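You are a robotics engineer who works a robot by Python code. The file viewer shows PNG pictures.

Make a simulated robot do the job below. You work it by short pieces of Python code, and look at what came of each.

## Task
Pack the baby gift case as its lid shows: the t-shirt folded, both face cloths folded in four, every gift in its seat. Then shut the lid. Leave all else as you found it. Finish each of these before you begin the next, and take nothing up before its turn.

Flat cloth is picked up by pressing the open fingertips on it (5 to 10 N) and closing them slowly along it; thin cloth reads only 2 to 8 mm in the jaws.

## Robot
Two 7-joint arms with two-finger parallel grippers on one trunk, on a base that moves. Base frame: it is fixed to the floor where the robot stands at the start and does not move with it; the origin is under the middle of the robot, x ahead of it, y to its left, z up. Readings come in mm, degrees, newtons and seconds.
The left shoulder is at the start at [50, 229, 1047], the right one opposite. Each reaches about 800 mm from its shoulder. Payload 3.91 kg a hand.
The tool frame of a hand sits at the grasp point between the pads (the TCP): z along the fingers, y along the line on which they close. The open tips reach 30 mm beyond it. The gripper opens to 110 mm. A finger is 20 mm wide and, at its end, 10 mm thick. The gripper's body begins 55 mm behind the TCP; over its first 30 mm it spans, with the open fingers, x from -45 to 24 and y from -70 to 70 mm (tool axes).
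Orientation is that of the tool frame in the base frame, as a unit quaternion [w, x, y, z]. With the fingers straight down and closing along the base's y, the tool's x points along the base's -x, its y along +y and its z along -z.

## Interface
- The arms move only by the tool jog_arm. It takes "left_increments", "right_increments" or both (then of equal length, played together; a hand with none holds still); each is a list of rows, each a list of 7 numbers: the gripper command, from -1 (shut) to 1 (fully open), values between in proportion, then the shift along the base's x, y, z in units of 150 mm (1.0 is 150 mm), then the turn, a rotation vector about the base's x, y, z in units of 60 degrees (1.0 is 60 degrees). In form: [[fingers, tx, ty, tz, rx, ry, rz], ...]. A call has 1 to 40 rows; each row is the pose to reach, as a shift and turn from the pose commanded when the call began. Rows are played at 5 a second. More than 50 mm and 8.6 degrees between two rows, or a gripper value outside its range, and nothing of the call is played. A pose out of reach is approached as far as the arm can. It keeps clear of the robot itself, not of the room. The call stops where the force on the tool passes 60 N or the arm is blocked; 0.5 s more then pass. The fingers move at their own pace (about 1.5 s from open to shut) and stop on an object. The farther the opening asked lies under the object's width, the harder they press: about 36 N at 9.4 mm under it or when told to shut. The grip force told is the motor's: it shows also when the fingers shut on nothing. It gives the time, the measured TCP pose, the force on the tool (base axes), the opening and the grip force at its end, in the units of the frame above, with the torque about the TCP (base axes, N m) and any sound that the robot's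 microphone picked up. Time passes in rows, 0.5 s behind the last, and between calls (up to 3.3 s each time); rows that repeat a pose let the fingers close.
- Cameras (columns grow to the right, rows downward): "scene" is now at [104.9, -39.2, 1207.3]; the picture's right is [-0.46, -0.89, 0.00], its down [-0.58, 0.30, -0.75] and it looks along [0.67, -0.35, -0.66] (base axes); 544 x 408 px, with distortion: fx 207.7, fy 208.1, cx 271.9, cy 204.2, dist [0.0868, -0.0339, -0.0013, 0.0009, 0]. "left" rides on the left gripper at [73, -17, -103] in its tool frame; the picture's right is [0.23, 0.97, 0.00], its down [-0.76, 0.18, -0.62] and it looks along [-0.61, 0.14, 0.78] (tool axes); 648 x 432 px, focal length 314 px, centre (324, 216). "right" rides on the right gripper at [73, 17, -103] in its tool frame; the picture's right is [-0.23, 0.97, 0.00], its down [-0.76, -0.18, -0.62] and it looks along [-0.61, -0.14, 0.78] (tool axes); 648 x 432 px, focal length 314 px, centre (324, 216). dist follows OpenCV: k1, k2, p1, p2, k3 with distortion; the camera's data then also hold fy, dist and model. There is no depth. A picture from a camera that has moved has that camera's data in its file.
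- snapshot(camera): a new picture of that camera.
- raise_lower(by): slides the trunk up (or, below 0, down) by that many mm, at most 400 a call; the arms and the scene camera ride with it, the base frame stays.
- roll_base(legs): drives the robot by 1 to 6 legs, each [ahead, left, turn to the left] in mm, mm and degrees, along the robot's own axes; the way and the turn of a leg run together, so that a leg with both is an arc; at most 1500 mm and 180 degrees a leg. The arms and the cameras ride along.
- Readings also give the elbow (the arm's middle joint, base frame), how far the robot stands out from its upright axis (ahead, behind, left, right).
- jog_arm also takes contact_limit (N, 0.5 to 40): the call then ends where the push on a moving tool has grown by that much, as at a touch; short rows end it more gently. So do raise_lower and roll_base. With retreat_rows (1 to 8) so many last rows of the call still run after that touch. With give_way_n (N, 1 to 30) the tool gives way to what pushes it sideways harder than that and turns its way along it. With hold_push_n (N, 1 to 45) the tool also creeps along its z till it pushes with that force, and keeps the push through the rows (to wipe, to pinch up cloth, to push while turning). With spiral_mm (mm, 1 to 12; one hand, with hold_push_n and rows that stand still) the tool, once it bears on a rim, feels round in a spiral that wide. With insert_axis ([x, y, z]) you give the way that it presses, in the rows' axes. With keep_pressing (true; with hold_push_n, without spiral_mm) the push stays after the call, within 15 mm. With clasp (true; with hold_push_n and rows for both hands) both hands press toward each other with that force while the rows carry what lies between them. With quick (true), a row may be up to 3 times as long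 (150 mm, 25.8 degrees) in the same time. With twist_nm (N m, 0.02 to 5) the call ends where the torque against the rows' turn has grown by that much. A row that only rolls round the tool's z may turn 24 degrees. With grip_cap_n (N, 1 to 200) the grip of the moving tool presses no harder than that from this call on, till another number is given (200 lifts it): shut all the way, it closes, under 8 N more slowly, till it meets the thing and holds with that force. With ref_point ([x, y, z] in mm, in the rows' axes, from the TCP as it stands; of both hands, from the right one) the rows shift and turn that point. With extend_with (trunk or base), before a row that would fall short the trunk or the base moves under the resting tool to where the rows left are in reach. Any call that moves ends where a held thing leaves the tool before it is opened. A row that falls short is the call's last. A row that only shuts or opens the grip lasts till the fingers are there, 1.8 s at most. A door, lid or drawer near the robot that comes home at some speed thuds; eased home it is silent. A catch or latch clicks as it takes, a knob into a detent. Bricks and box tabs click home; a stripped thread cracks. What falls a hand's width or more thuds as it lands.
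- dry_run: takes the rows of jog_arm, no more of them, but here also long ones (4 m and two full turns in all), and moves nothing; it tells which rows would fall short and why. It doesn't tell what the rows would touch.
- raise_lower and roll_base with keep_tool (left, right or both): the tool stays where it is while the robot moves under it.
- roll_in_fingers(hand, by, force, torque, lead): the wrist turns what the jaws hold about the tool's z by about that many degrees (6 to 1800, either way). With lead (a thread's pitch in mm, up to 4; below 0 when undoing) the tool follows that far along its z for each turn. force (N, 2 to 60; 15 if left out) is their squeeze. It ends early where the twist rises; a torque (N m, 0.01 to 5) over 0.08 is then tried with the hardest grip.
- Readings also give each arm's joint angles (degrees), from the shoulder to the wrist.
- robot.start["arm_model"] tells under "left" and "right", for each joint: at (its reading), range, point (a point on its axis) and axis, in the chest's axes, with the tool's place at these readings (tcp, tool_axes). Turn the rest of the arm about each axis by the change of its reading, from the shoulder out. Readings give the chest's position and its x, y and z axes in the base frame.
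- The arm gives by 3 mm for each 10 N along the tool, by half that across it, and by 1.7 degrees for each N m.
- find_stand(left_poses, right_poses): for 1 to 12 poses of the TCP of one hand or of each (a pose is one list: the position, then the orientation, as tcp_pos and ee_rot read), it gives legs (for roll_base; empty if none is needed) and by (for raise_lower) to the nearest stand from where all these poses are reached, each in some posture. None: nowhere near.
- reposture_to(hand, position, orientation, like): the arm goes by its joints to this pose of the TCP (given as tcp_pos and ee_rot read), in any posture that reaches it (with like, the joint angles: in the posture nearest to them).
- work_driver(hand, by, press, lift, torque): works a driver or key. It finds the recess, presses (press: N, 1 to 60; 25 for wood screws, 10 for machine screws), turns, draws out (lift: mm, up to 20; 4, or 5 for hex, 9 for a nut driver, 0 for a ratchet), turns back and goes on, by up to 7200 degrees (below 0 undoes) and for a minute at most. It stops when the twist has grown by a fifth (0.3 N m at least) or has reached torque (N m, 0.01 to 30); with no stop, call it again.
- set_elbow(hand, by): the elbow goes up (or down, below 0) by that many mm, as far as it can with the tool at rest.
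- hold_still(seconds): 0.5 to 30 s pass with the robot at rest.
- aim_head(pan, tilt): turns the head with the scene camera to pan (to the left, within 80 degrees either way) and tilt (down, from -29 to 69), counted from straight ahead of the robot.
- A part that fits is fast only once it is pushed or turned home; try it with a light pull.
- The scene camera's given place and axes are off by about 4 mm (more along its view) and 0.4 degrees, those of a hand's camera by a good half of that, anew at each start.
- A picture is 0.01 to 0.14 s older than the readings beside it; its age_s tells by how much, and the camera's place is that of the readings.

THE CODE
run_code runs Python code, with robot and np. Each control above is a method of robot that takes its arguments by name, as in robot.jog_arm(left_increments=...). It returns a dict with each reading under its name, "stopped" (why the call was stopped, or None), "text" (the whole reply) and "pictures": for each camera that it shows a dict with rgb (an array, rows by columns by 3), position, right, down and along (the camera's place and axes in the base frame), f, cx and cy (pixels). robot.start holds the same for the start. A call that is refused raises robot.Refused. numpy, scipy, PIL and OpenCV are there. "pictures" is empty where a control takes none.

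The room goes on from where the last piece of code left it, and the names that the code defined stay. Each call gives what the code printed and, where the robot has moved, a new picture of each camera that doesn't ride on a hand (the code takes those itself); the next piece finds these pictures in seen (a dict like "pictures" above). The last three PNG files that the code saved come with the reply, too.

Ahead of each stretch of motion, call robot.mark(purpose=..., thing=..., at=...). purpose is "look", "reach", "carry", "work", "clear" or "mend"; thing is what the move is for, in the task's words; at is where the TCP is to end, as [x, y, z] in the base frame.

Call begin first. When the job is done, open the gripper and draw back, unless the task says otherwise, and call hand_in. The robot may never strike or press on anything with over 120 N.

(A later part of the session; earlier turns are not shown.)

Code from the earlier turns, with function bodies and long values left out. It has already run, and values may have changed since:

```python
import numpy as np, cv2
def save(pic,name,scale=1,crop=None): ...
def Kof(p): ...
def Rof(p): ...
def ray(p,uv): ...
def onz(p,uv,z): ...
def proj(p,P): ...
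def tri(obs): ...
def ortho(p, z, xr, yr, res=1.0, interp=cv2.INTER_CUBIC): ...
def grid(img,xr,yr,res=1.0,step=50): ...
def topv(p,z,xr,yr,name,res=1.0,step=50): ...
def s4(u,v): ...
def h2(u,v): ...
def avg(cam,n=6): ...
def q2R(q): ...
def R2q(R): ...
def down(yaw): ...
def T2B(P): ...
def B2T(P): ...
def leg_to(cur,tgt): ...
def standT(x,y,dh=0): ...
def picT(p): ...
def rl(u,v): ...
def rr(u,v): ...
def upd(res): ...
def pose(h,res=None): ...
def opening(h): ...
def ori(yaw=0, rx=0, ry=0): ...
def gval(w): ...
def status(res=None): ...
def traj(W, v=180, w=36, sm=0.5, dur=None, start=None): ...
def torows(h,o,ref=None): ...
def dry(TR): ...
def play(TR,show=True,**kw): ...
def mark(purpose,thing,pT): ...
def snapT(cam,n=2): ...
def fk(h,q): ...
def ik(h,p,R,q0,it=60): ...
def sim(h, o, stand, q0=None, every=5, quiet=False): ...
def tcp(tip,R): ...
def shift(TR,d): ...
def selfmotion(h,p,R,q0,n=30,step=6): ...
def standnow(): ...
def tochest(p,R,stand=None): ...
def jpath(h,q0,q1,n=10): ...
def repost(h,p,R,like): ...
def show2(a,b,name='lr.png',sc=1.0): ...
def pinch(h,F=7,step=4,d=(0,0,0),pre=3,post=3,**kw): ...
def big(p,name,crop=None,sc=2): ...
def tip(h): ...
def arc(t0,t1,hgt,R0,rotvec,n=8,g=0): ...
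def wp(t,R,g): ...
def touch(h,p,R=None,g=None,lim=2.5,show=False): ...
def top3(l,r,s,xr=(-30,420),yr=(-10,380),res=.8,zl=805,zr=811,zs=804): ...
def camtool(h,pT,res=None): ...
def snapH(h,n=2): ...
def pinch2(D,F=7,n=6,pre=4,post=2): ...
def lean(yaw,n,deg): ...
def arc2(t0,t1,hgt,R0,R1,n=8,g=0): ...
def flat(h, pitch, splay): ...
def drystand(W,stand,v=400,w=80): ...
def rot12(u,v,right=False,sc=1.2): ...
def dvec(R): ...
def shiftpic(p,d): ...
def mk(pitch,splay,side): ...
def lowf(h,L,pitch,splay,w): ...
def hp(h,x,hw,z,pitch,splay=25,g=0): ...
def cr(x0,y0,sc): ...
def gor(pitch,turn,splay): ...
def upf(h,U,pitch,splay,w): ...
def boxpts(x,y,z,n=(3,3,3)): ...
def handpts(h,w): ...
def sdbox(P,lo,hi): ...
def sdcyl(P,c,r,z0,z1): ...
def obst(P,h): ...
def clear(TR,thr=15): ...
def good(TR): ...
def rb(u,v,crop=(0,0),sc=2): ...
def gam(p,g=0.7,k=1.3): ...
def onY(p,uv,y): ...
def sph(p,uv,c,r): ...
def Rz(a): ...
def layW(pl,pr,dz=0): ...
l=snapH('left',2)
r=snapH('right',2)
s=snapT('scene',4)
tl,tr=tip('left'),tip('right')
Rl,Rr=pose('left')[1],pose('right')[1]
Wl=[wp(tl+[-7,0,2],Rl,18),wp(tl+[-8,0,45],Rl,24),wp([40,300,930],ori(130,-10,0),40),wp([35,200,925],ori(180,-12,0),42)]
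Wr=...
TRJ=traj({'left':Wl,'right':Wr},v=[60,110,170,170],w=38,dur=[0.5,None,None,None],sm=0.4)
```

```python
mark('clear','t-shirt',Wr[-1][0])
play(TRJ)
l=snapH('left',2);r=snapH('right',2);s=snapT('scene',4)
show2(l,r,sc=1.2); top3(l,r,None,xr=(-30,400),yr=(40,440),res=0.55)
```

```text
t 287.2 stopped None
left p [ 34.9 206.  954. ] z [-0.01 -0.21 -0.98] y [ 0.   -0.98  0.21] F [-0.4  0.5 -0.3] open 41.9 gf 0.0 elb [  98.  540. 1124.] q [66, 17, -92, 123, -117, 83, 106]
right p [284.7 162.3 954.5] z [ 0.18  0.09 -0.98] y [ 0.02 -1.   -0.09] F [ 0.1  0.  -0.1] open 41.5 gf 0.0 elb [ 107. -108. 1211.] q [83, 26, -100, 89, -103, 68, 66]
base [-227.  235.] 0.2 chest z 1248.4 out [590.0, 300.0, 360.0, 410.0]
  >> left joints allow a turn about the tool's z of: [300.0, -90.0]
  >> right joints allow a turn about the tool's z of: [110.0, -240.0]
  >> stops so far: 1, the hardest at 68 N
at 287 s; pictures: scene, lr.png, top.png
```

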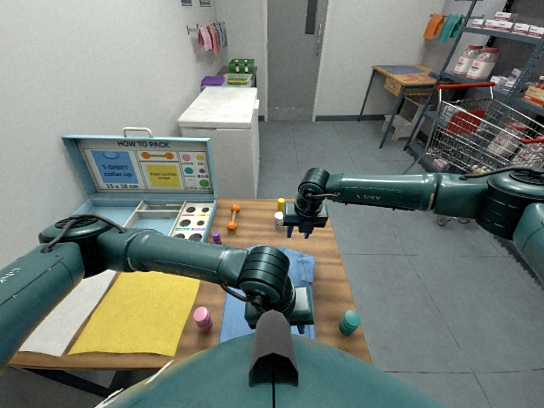

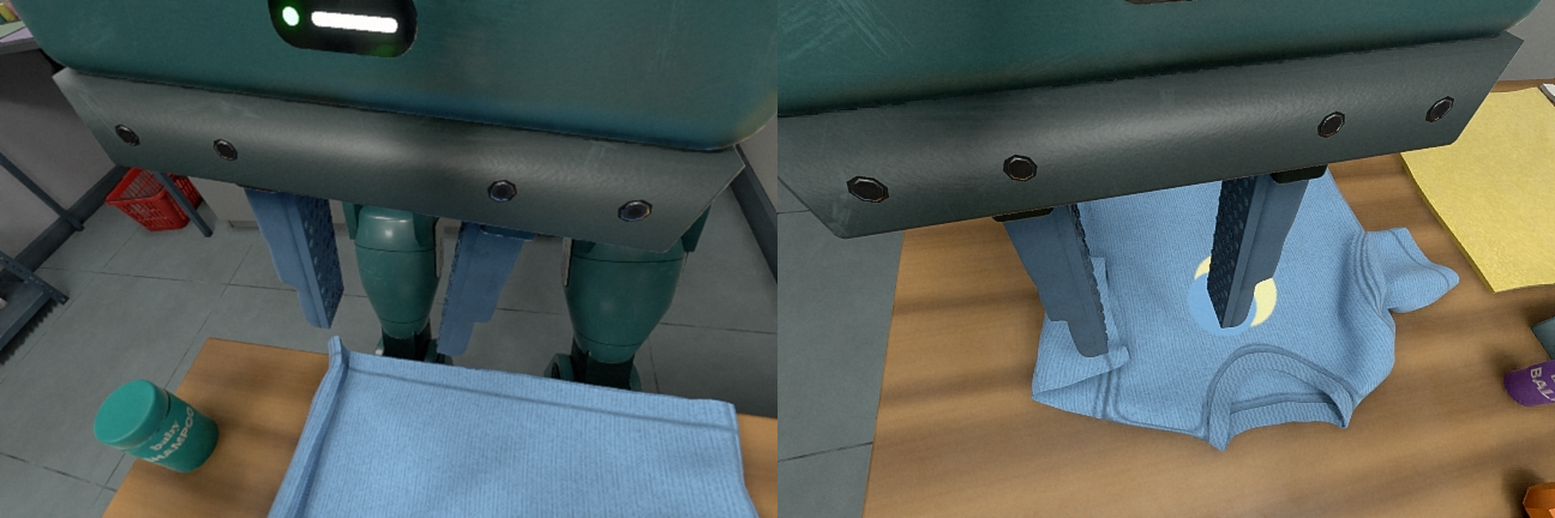

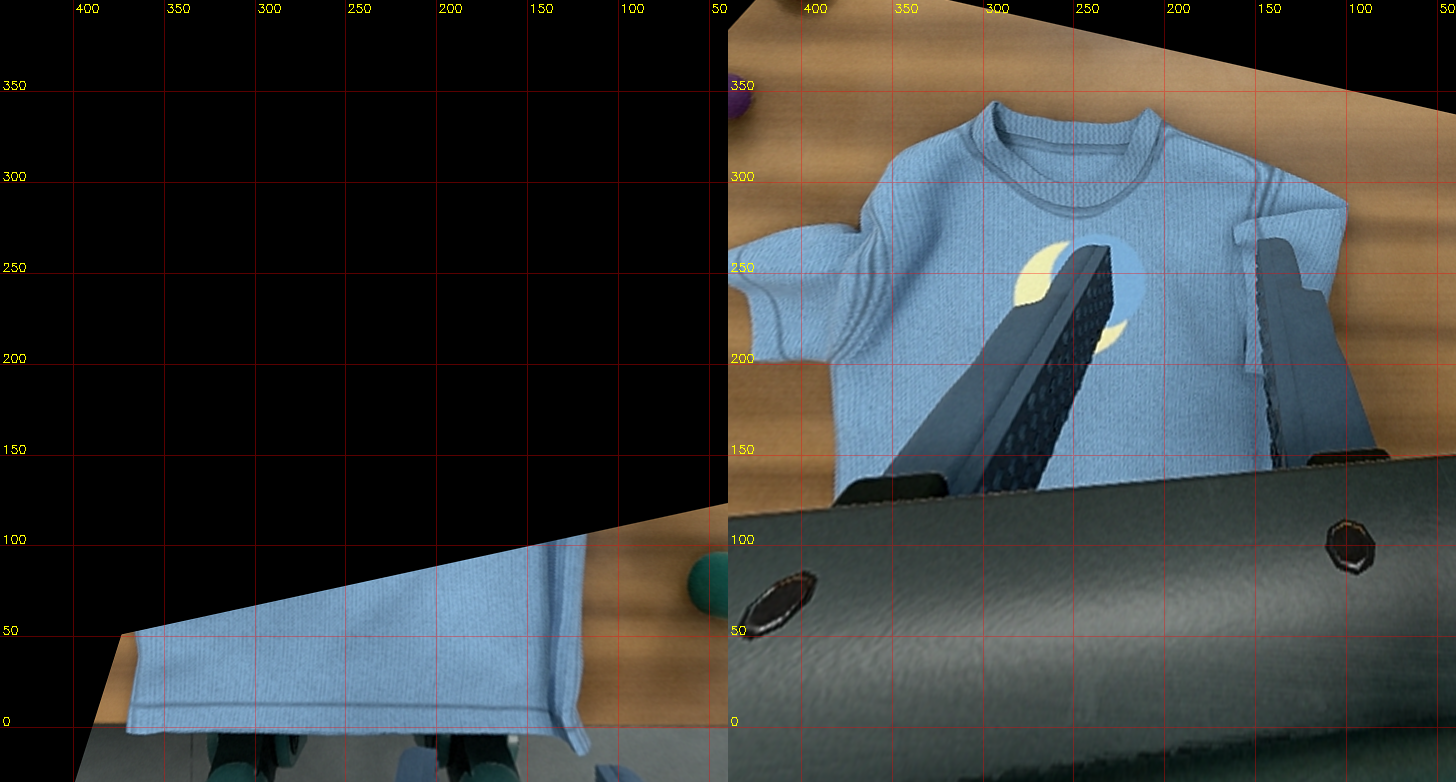

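```python
RL_=ori(183);RR_=ori(-177)
Wl=[([15,162,865],RL_,38),([15,161,836],RL_,38)]
Wr=[([302,177,872],RR_,38),([302,177,843],RR_,38)]
TRJ=traj({'left':Wl,'right':Wr},v=[150,70],sm=0.35)
if good(TRJ):
    clear(TRJ); mark('reach','t-shirt',Wr[-1][0]); play(TRJ)
    mark('work','t-shirt',Wr[-1][0])
    pinch2({'left':(0,0,0),'right':(0,0,0)},F=9,n=6,pre=4,post=2)
l=snapH('left',2);r=snapH('right',2)
show2(l,r,sc=1.2)
```

```text
dry 8 rows: every row is in reach
clear left 8 {('fing', 'table'): (5.5, 8)}
clear right 8 {('fing', 'table'): (6.0, 8)}
t 289.8 stopped None
left p [ 15.2 161.2 836.2] z [ 0. -0. -1.] y [ 0.05 -1.    0.  ] F [-0.6  0.5  0.4] open 38.1 gf 0.1 elb [  78.  452. 1072.] q [56, 1, -104, 100, -126, 83, 108]
right p [301.8 177.2 843. ] z [-0.  0. -1.] y [ 0.04 -1.   -0.  ] F [-0.   0.1 -0.1] open 38.8 gf 0.0 elb [ 114.  -28. 1149.] q [72, 10, -102, 58, -98, 68, 49]
base [-227.  235.] 0.2 chest z 1248.4 out [630.0, 300.0, 300.0, 340.0]
  >> left joints allow a turn about the tool's z of: [300.0, -90.0]
  >> right joints allow a turn about the tool's z of: [120.0, -220.0]
  >> stops so far: 1, the hardest at 68 N
t 294.4 stopped None
left p [ 14.7 159.6 834.5] z [-0.   -0.01 -1.  ] y [ 0.05 -1.    0.01] F [ 0.2 -0.7 11.3] open 3.1 gf 35.3 elb [  77.  452. 1071.] q [56, 1, -104, 99, -126, 83, 108]
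right p [302.5 178.3 840.1] z [ 0.01  0.01 -1.  ] y [ 0.05 -1.   -0.01] F [0.4 0.8 7.5] open 3.4 gf 36.2 elb [ 113.  -25. 1146.] q [72, 10, -102, 58, -98, 67, 48]
base [-227.  235.] 0.2 chest z 1248.3 out [630.0, 300.0, 300.0, 330.0]
  >> left joints allow a turn about the tool's z of: [300.0, -90.0]
  >> right joints allow a turn about the tool's z of: [120.0, -220.0]
  >> stops so far: 1, the hardest at 68 N
at 294 s; pictures: scene, lr.png
```

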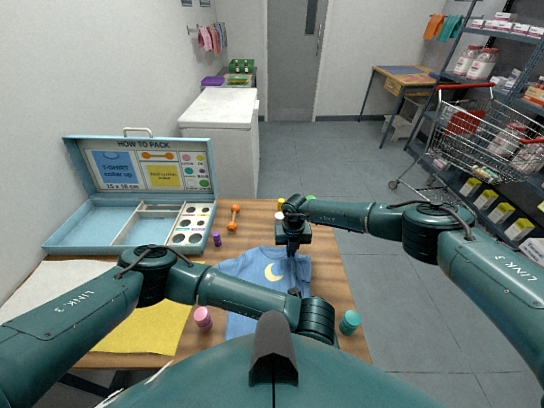

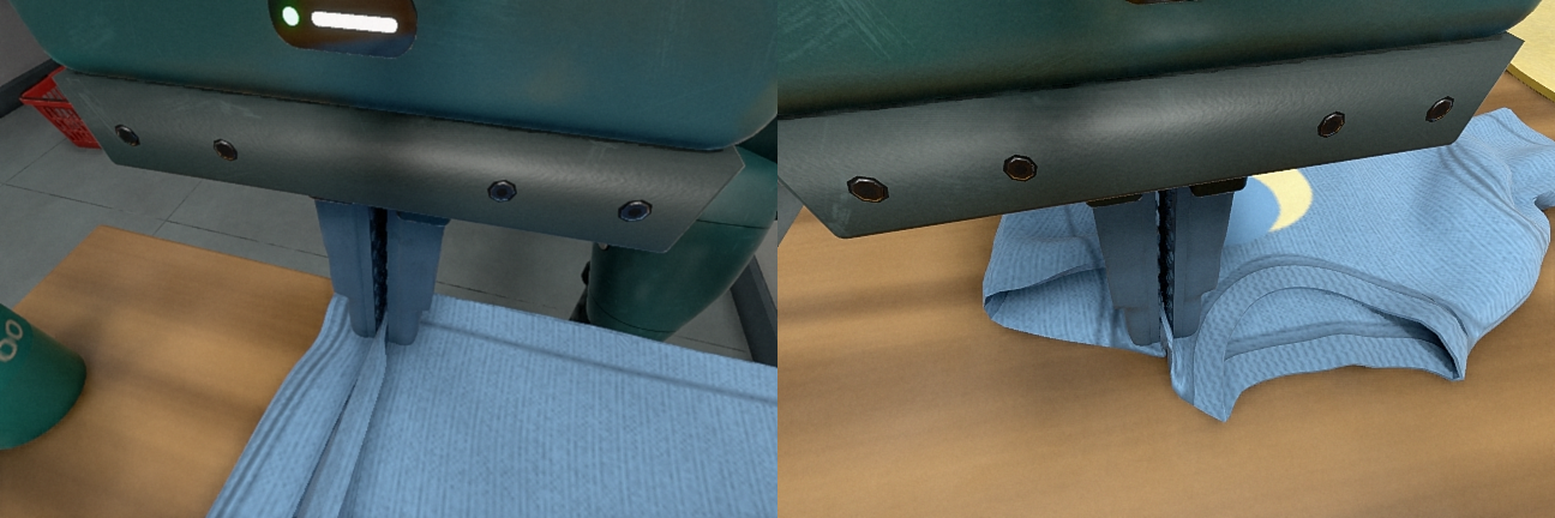

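```python
Wl=[wp([18,175,900],ori(181),0),wp([28,150,1040],ori(180,-5,0),0),wp([30,95,1115],ori(180,-10,0),0)]
Wr=[wp([308,184,906],ori(-179),0),wp([319,154,1046],ori(-180,-3,-3),0),wp([321,99,1121],ori(-180,-5,-5),0)]
TRJ=traj({'left':Wl,'right':Wr},v=140,sm=0.5)
if good(TRJ):
    clear(TRJ); mark('work','t-shirt',Wr[-1][0]); play(TRJ)
l=snapH('left',2);r=snapH('right',2);s=snapT('scene',3)
show2(l,r,sc=1.2); save(s,'s.png',4,crop=(200,120,420,350))
```

```text
dry 15 rows: every row is in reach
clear left 15 {('fing', 'table'): (5.8, 1)}
clear right 15 {('fing', 'table'): (5.0, 1)}
t 297.9 stopped None
left p [  30.4  101.9 1140.3] z [ 0.   -0.16 -0.99] y [ 0.01 -0.99  0.16] F [0.1 0.2 0. ] open 3.1 gf 36.2 elb [ 126.  406. 1249.] q [89, -8, -75, 105, -91, 96, 113]
right p [ 317.8  100.6 1145.6] z [ 0.07 -0.09 -0.99] y [-0.01 -1.    0.09] F [ 0.1 -0.3 -0.3] open 3.4 gf 36.6 elb [ 105. -107. 1305.] q [101, 26, -92, 78, -87, 96, 52]
base [-227.  235.] 0.2 chest z 1249.5 out [640.0, 300.0, 300.0, 410.0]
  >> left joints allow a turn about the tool's z of: [280.0, -60.0]
  >> right joints allow a turn about the tool's z of: [120.0, -220.0]
  >> stops so far: 1, the hardest at 68 N
at 298 s; pictures: scene, lr.png, s.png
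```

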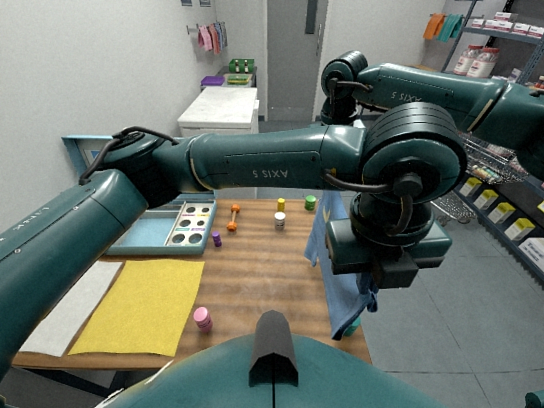

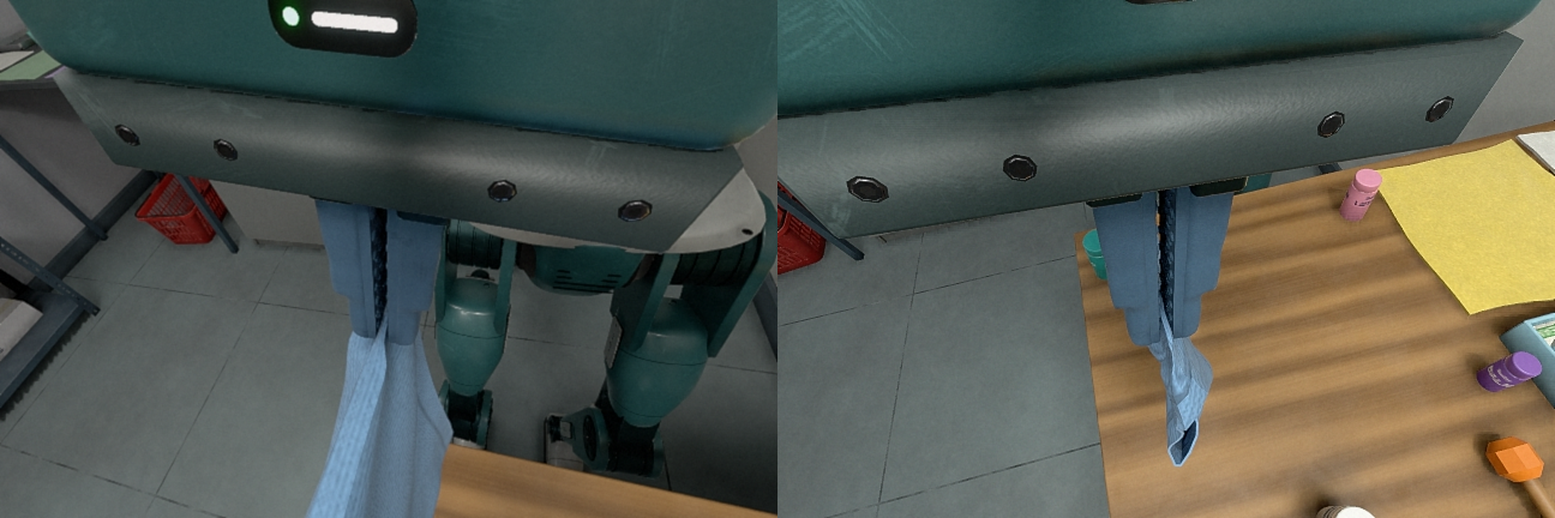

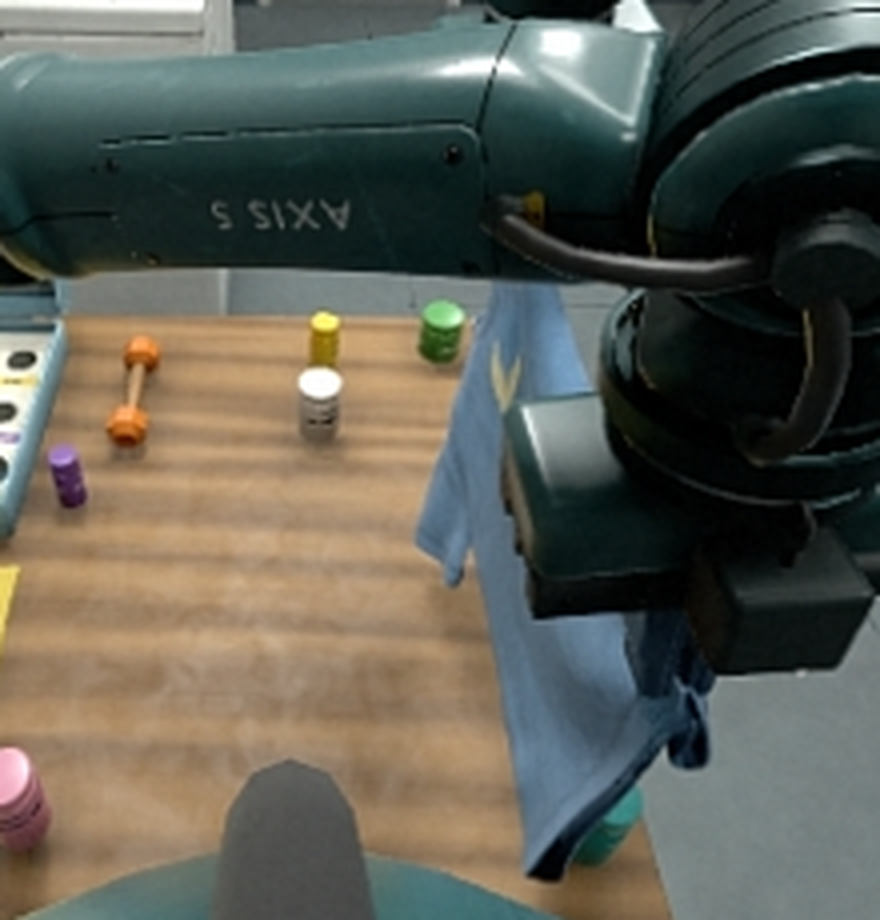

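```python
Wl=[wp([32,72,1090],ori(180,-12,0),0),wp([31,120,996],ori(180,-14,0),0),wp([30,280,850],ori(180,-30,0),0),wp([30,322,818],ori(180,-36,0),0)]
Wr=[wp([320,44,1092],ori(-180,-5,-5),0),wp([321,120,1002],ori(-180,-10,-4),0),wp([321,283,856],ori(-180,-28,0),0),wp([321,325,824],ori(-180,-34,0),0)]
TRJ=traj({'left':Wl,'right':Wr},v=130,sm=0.4)
good(TRJ); clear(TRJ,25); sim('right',TRJ['right'],standnow(),every=4); sim('left',TRJ['left'],standnow(),every=4)
```

```text
dry 20 rows: right hand would fall short: row 15, 16, 17, 18, 19, 20 (row 15: joint 2 at its end (1 is at the shoulder); short by 10.0 mm and 1.0 degrees; no clear posture reaches the last pose from here; it does with the base 141.0 mm ahead and 141.0 to the left; with extend_with the robot looks for a place from which the rows are in reach)
clear left 20 {('body', 'pink'): (13.0, 18), ('fing', 'table'): (11.6, 20), ('cam', 'pink'): (16.3, 20)}
clear right 20 {('body', 'purple'): (-5.8, 19), ('fing', 'table'): (11.4, 20)}
right 0 [ 318.   94. 1143.] q [101, 27, -92, 79, -88, 96, 52] err 0.1 0.0 elb [ 104. -112. 1303.] wr [ 303.  111. 1331.]
right 4 [ 318.   75. 1089.] q [96, 30, -95, 81, -92, 92, 52] err 0.0 0.0 elb [ 101. -126. 1278.] wr [ 303.   98. 1277.]
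right 8 [ 319.  145. 1014.] q [90, 15, -99, 72, -97, 89, 57] err 0.0 0.0 elb [ 127.  -51. 1245.] wr [ 307.  185. 1199.]
right 12 [320. 223. 947.] q [82, -7, -104, 45, -100, 90, 55] err 0.0 0.0 elb [ 124.   69. 1201.] wr [ 314.  289. 1125.]
right 14 [321. 262. 913.] q [72, -22, -90, 19, -120, 92, 45] err 12.7 1.1 elb [  88.  145. 1162.] wr [ 316.  326. 1087.]
right 15 [321. 281. 896.] q [70, -22, -90, 18, -123, 90, 46] err 38.9 3.5 elb [  85.  145. 1153.] wr [ 313.  322. 1069.]
right 16 [321. 301. 880.] q [67, -22, -84, 16, -132, 89, 47] err 65.0 5.4 elb [  83.  145. 1146.] wr [ 307.  320. 1050.]
right 17 [321. 321. 864.] q [65, -22, -85, 16, -134, 88, 49] err 89.9 7.3 elb [  79.  145. 1138.] wr [ 300.  320. 1033.]
right 18 [321. 336. 853.] q [63, -22, -86, 16, -136, 87, 51] err 109.1 8.6 elb [  76.  145. 1132.] wr [ 294.  319. 1021.]
right 19 [321. 342. 849.] q [63, -22, -86, 16, -136, 87, 51] err 115.6 9.2 elb [  76.  145. 1130.] wr [ 292.  320. 1016.]
left 0 [  31.   99. 1138.] q [89, -8, -75, 105, -91, 96, 113] err 0.0 0.0 elb [ 126.  405. 1248.] wr [  30.  131. 1325.]
left 4 [  32.   96. 1085.] q [82, -6, -81, 108, -100, 90, 112] err 0.0 0.0 elb [ 125.  417. 1209.] wr [  32.  138. 1270.]
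left 8 [  31.  147. 1008.] q [73, 7, -89, 119, -111, 82, 111] err 0.0 0.0 elb [ 118.  485. 1161.] wr [  31.  199. 1190.]
left 12 [ 30. 223. 940.] q [64, 28, -97, 128, -124, 67, 103] err 0.0 0.0 elb [  76.  594. 1125.] wr [  30.  297. 1115.]
left 16 [ 30. 299. 873.] q [57, 47, -103, 127, -131, 45, 87] err 0.0 0.0 elb [   5.  683. 1122.] wr [  30.  396. 1037.]
left 19 [ 30. 340. 842.] q [55, 55, -108, 123, -125, 30, 74] err 0.2 0.1 elb [ -26.  712. 1134.] wr [ 30. 451. 996.]
at 299 s; pictures: scene
```

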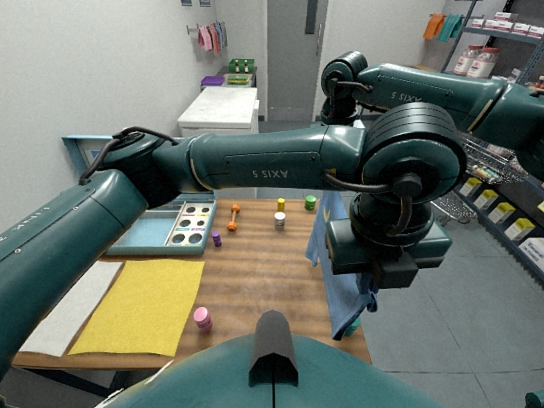

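```python
Wl=[wp([32,72,1088],ori(180,-12,0),0),wp([31,108,1000],ori(180,-14,0),0),wp([30,275,845],ori(180,-26,0),0),wp([30,306,817],ori(180,-28,0),0)]
Wr=[wp([320,40,1088],ori(-180,-3,-5),0),wp([321,106,1006],ori(-180,-4,-6),0),wp([321,276,852],ori(-180,-4,-10),0),wp([321,307,824],ori(-180,-3,-11),0)]
TRJ=traj({'left':Wl,'right':Wr},v=130,sm=0.4)
good(TRJ); clear(TRJ,25); sim('right',TRJ['right'],standnow(),every=6); sim('left',TRJ['left'],standnow(),every=6)
```

```text
dry 20 rows: every row is in reach
clear left 20 {('body', 'pink'): (13.0, 20), ('fing', 'table'): (11.8, 20)}
clear right 20 {('fing', 'table'): (14.6, 20)}
right 0 [ 318.   94. 1143.] q [101, 27, -92, 79, -88, 96, 52] err 0.1 0.0 elb [ 103. -113. 1303.] wr [ 303.  110. 1332.]
right 6 [ 318.   94. 1053.] q [92, 29, -95, 82, -94, 86, 54] err 0.0 0.0 elb [ 104. -122. 1259.] wr [ 299.  107. 1242.]
right 12 [317. 201. 951.] q [83, 11, -99, 70, -103, 77, 62] err 0.0 0.0 elb [ 128.  -30. 1206.] wr [ 290.  214. 1139.]
right 18 [315. 304. 858.] q [71, -12, -102, 40, -108, 67, 60] err 0.0 0.0 elb [ 104.   93. 1147.] wr [ 280.  314. 1044.]
right 19 [315. 309. 853.] q [70, -13, -102, 38, -108, 67, 59] err 0.2 0.0 elb [ 101.  100. 1144.] wr [ 279.  318. 1040.]
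left 0 [  31.   99. 1138.] q [89, -8, -75, 105, -91, 96, 113] err 0.0 0.0 elb [ 126.  405. 1248.] wr [  30.  131. 1325.]
left 6 [  31.  108. 1048.] q [78, -3, -85, 111, -104, 87, 112] err 0.0 0.0 elb [ 124.  435. 1187.] wr [  31.  152. 1232.]
left 12 [ 30. 210. 943.] q [66, 23, -97, 126, -123, 70, 105] err 0.0 0.0 elb [  88.  571. 1129.] wr [  30.  276. 1121.]
left 18 [ 30. 315. 848.] q [56, 48, -106, 125, -133, 45, 87] err 0.0 0.0 elb [   4.  684. 1121.] wr [  30.  403. 1016.]
left 19 [ 30. 320. 843.] q [56, 48, -107, 124, -132, 43, 86] err 0.1 0.0 elb [  -0.  687. 1122.] wr [  30.  409. 1011.]
at 299 s; pictures: scene
```

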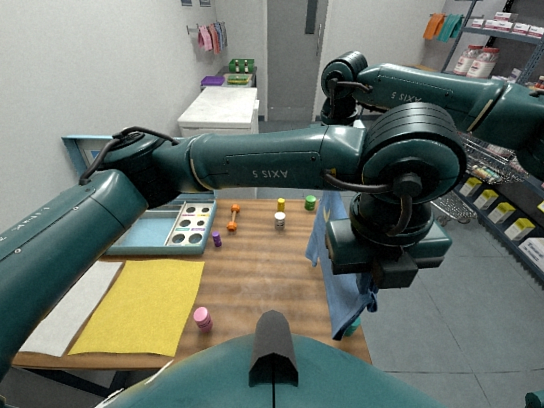

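```python
mark('work','t-shirt',Wr[-1][0])
play(TRJ)
l=snapH('left',2);r=snapH('right',2);s=snapT('scene',3)
show2(l,r,sc=1.2); topv(s,805,(-30,480),(-10,480),'top.png',res=0.6)
```

```text
t 303.3 stopped None
left p [ 30.  321.1 843.2] z [ 0.   -0.47 -0.88] y [-0.   -0.88  0.47] F [ 0.2  0.1 -0.4] open 3.1 gf 35.1 elb [   2.  687. 1124.] q [57, 49, -108, 124, -133, 43, 86]
right p [314.9 309.2 853. ] z [ 0.2  -0.06 -0.98] y [-0.   -1.    0.06] F [ 0.3 -0.4 -0.1] open 3.4 gf 36.5 elb [ 100.  102. 1145.] q [70, -14, -104, 38, -107, 66, 59]
base [-227.  235.] 0.2 chest z 1248.6 out [620.0, 300.0, 520.0, 300.0]
  >> left joints allow a turn about the tool's z of: [310.0, -150.0]
  >> right joints allow a turn about the tool's z of: [110.0, -230.0]
  >> stops so far: 1, the hardest at 68 N
at 303 s; pictures: scene, lr.png, top.png
```

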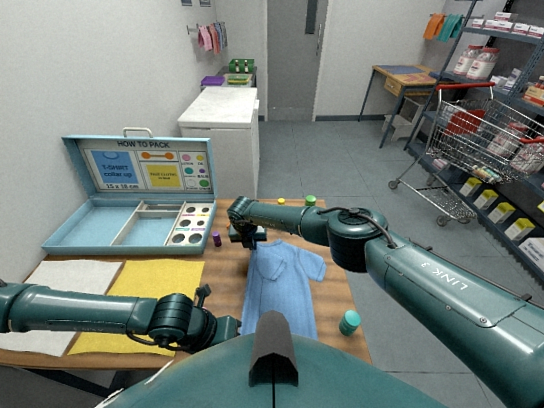

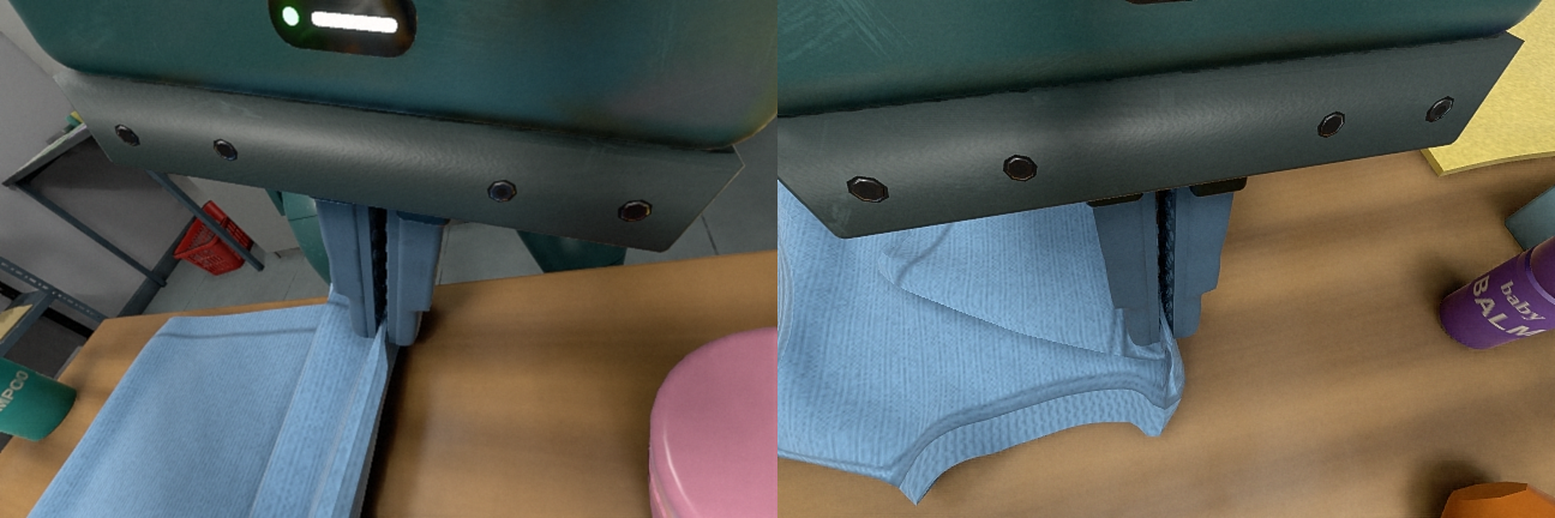

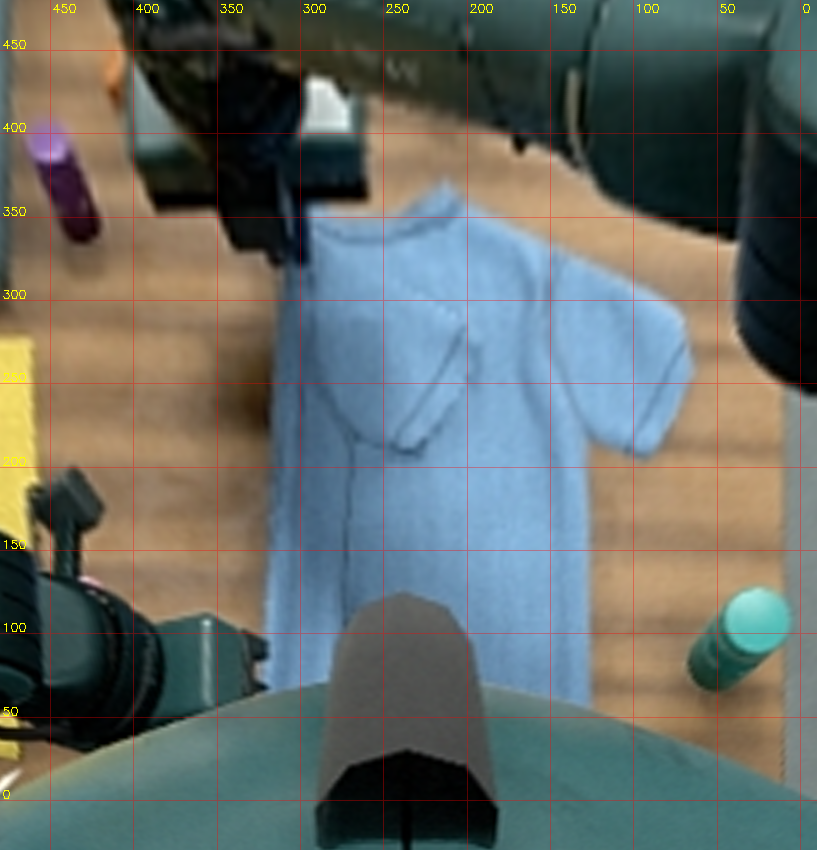

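```python
Rl=pose('left')[1]
Wl=[wp([30,308,814],Rl,0),wp([30,316,818],Rl,18),wp([30,330,822],Rl,18),wp([28,335,870],ori(180,-20,0),24),wp([45,250,935],ori(180,-15,0),26)]
Wr=[wp([321,309,821],ori(-180,-3,-11),0),wp([321,318,821],ori(-180,0,-12),18),wp([321,336,822],ori(-180,4,-13),18),wp([316,334,868],ori(-180,6,-13),24),wp([300,200,950],ori(-180,0,-10),26)]
TRJ=traj({'left':Wl,'right':Wr},v=[40,40,50,110,170],dur=[0.2,0.5,None,None,None],sm=0.3)
if good(TRJ):
    clear(TRJ,20); mark('clear','t-shirt',Wr[-1][0]); play(TRJ)
l=snapH('left',2);r=snapH('right',2);s=snapT('scene',3)
show2(l,r,sc=1.2); top3(l,r,None,xr=(-30,400),yr=(20,420),res=0.55)
```

```text
dry 14 rows: every row is in reach
clear left 14 {('fing', 'table'): (8.7, 4), ('body', 'pink'): (12.8, 5)}
clear right 14 {('fing', 'table'): (11.6, 3)}
t 306.6 stopped None
left p [ 45.  256.6 963.9] z [ 0.   -0.25 -0.97] y [ 0.   -0.97  0.25] F [-0.4  0.  -0.4] open 24.2 gf 0.0 elb [  91.  601. 1171.] q [74, 29, -98, 130, -114, 72, 103]
right p [295.7 199.5 980.3] z [ 0.17 -0.   -0.99] y [-0. -1. -0.] F [ 0.2  0.1 -0.1] open 24.2 gf 0.0 elb [ 123.  -61. 1223.] q [86, 17, -99, 82, -102, 76, 68]
base [-227.  235.] 0.2 chest z 1248.9 out [600.0, 300.0, 420.0, 360.0]
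  >> left joints allow a turn about the tool's z of: [330.0, -100.0]
  >> right joints allow a turn about the tool's z of: [130.0, -240.0]
  >> stops so far: 1, the hardest at 68 N
at 307 s; pictures: scene, lr.png, top.png
```

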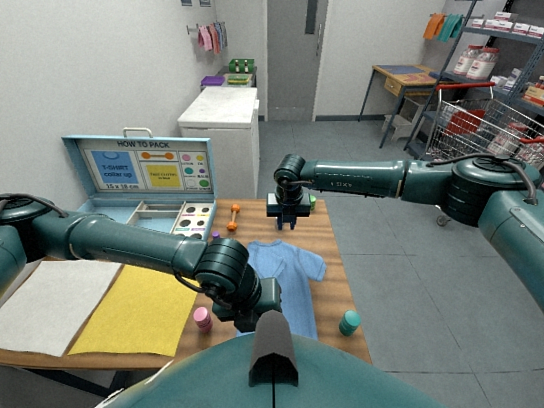

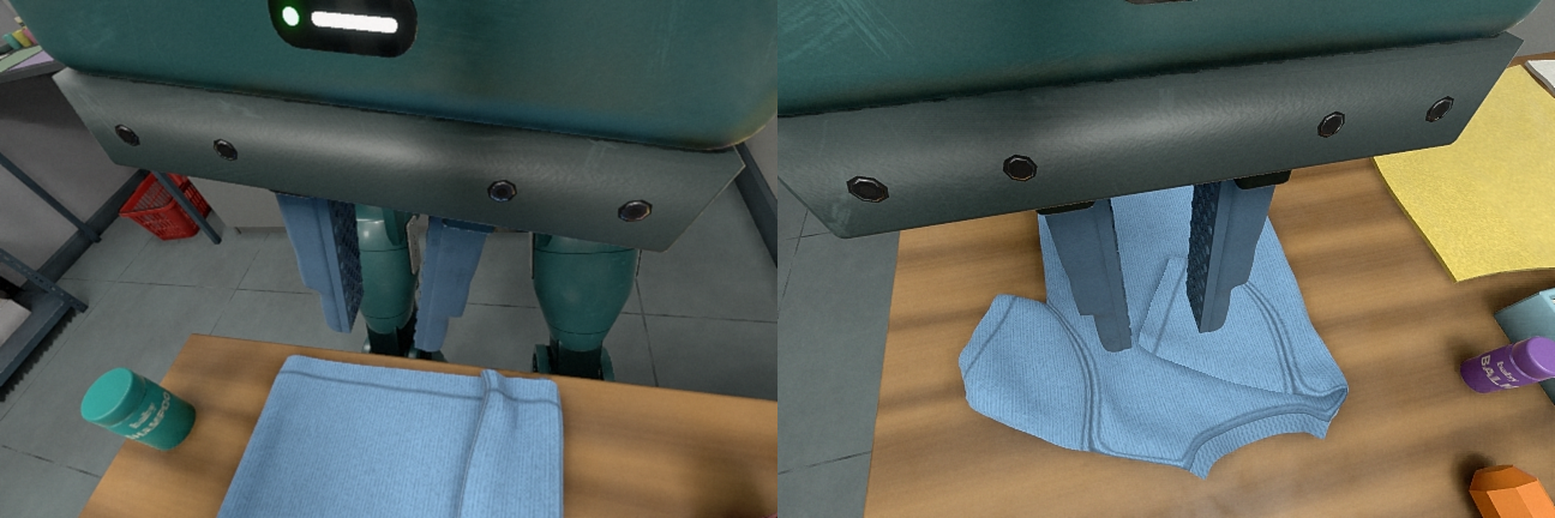

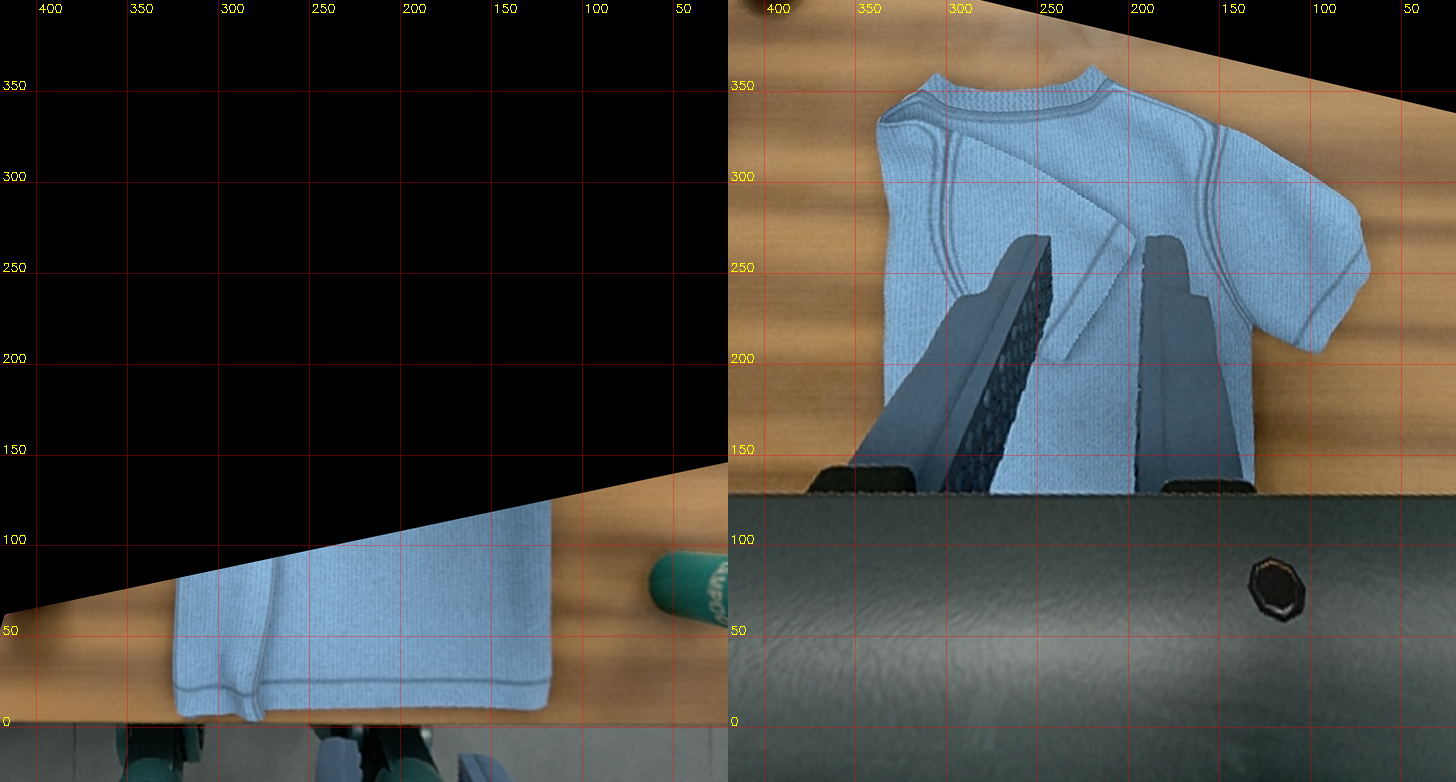

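```python
RL_=ori(180,-4,0);RR_=ori(-180)
Wl=[([26,140,875],RL_,23),([25,135,836],ori(180),23)]
Wr=[([272,104,880],RR_,26),([271,99,843],RR_,26)]
TRJ=traj({'left':Wl,'right':Wr},v=[170,80],sm=0.35)
if good(TRJ):
    clear(TRJ); mark('reach','t-shirt',Wr[-1][0]); play(TRJ)
l=snapH('left',2);r=snapH('right',2)
show2(l,r,sc=1.2)
```

```text
dry 9 rows: every row is in reach
clear left 9 {('fing', 'table'): (5.5, 9)}
clear right 9 {('fing', 'table'): (6.0, 9)}
t 309.1 stopped None
left p [ 24.9 135.5 836.4] z [-0.   -0.01 -1.  ] y [ 0.   -1.    0.01] F [-0.4  0.1  0. ] open 21.4 gf 0.2 elb [  91.  421. 1101.] q [62, -5, -109, 93, -119, 77, 106]
right p [270.9  99.2 842. ] z [ 0.  0. -1.] y [-0. -1. -0.] F [0.  0.  0.5] open 24.2 gf 0.0 elb [  93. -110. 1156.] q [72, 26, -103, 76, -102, 66, 54]
base [-227.  235.] 0.2 chest z 1249.3 out [600.0, 300.0, 300.0, 420.0]
  >> left joints allow a turn about the tool's z of: [280.0, -90.0]
  >> right joints allow a turn about the tool's z of: [120.0, -220.0]
  >> stops so far: 1, the hardest at 68 N
at 309 s; pictures: scene, lr.png
```

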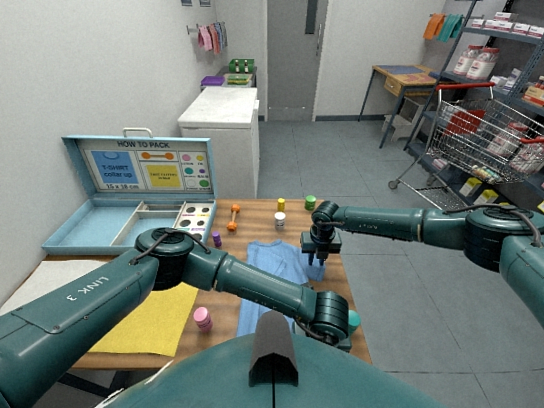

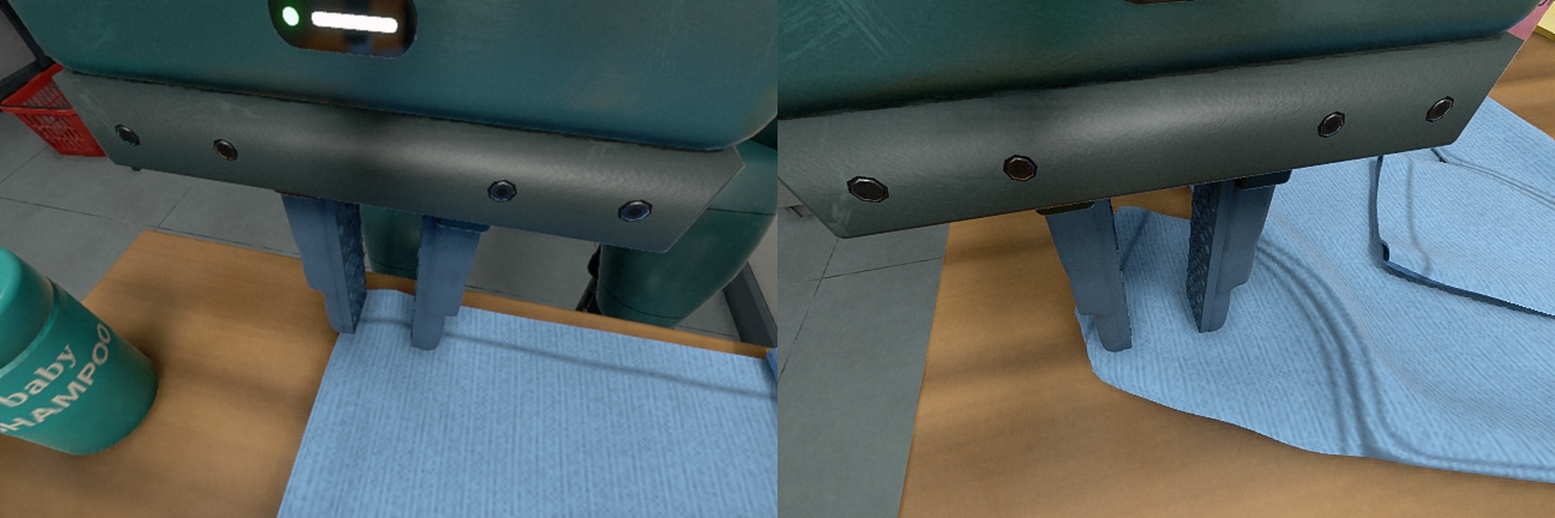

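```python
mark('work','t-shirt',pose('right')[0]+[0,12,0])
pinch2({'left':(0,10,0),'right':(0,11,0)},F=8,n=5,pre=4,post=2)
l=snapH('left',2);r=snapH('right',2)
show2(l,r,sc=1.2); print(tip('left'),tip('right'))
```

```text
t 311.5 stopped None
left p [ 24.4 143.  833.9] z [ 0.   -0.01 -1.  ] y [-0.   -1.    0.01] F [-0.2 -1.9  8.2] open 5.9 gf 4.6 elb [  91.  428. 1100.] q [62, -4, -109, 95, -120, 77, 107]
right p [271.9 108.8 840.5] z [ 0. -0. -1.] y [-0. -1.  0.] F [ 0.3 -2.4  8. ] open 1.9 gf 35.8 elb [  96. -101. 1154.] q [72, 24, -103, 74, -102, 66, 55]
base [-227.  235.] 0.2 chest z 1249.6 out [600.0, 300.0, 300.0, 410.0]
  >> left joints allow a turn about the tool's z of: [290.0, -100.0]
  >> right joints allow a turn about the tool's z of: [120.0, -220.0]
  >> stops so far: 1, the hardest at 68 N
[ 24.55029884 142.69557808 803.90174   ] [272.03200489 108.69712009 810.50053991]
at 312 s; pictures: scene, lr.png
```

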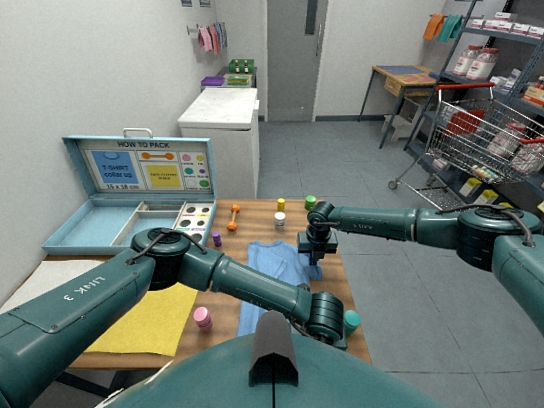

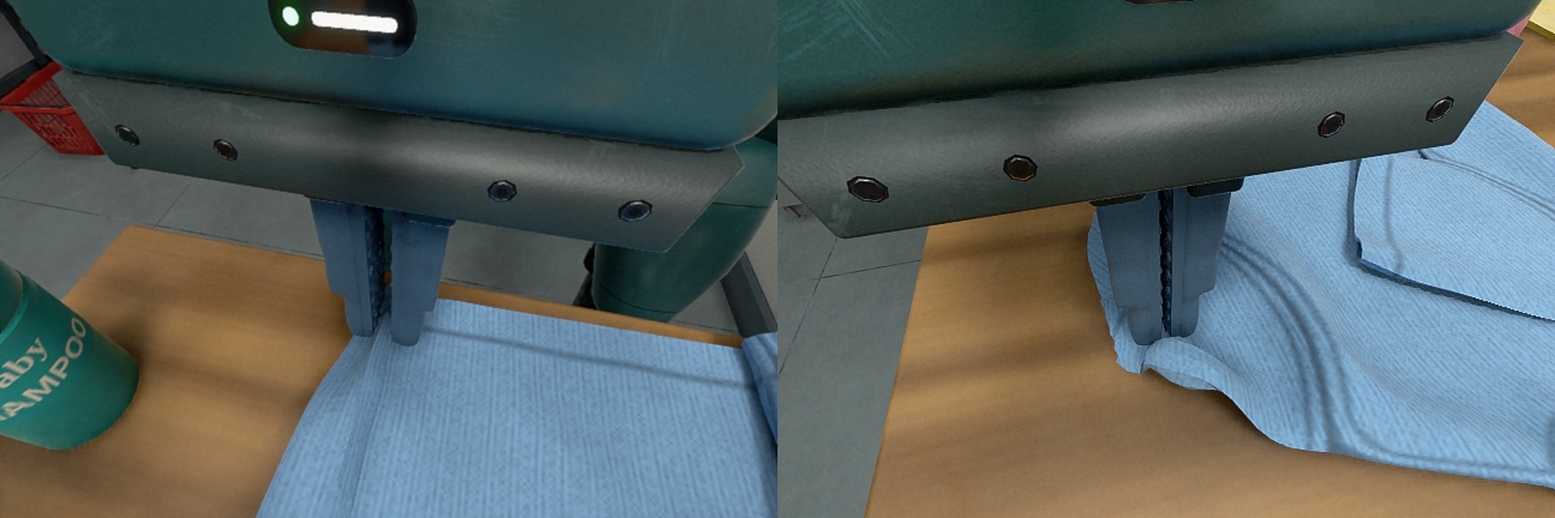

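```python
def arcpt(h,x,y0,yf,z0,zf,a,k=0.85):
    r=yf-y0; ar=np.radians(a)
    return np.array([x,yf-r*np.cos(ar),z0+(zf-z0)*a/180+k*r*np.sin(ar)])
Wl=[wp([24.5,143.5,806],ori(180),0)];Wr=[wp([272,109,812.5],ori(-180),0)]
for a in (30,60,90):
    Wl.append(wp(arcpt('left',24.5,143,173,805,816,a),ori(180,-a/6,0),0)); Wr.append(wp(arcpt('right',273,109,183,812,827,a),ori(-180,-a/9,-a/25),0))
TRJ=traj({'left':Wl,'right':Wr},v=100,dur=[0.3,None,None,None],sm=0.3)
if good(TRJ):
    mark('work','t-shirt',[272,257,850]); play(TRJ)
l=snapH('left',2);r=snapH('right',2);s=snapT('scene',3)
show2(l,r,sc=1.2); save(s,'s.png',6,crop=(220,200,360,340))
```

```text
dry 9 rows: every row is in reach
t 313.7 stopped None
left p [ 25.3 183.5 861.5] z [-0.   -0.26 -0.97] y [ 0.   -0.97  0.26] F [-0.1  0.2 -0.3] open 5.9 gf 4.6 elb [  93.  519. 1106.] q [63, 13, -107, 112, -128, 66, 108]
right p [270.3 189.5 908.4] z [ 0.06 -0.16 -0.98] y [-0.   -0.99  0.16] F [-0.1 -0.2 -0.3] open 1.9 gf 35.8 elb [ 123.  -32. 1187.] q [79, 11, -103, 75, -104, 80, 67]
base [-227.  235.] 0.2 chest z 1249.2 out [590.0, 300.0, 340.0, 340.0]
  >> left joints allow a turn about the tool's z of: [330.0, -110.0]
  >> right joints allow a turn about the tool's z of: [110.0, -240.0]
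  >> stops so far: 1, the hardest at 68 N
at 314 s; pictures: scene, lr.png, s.png
```

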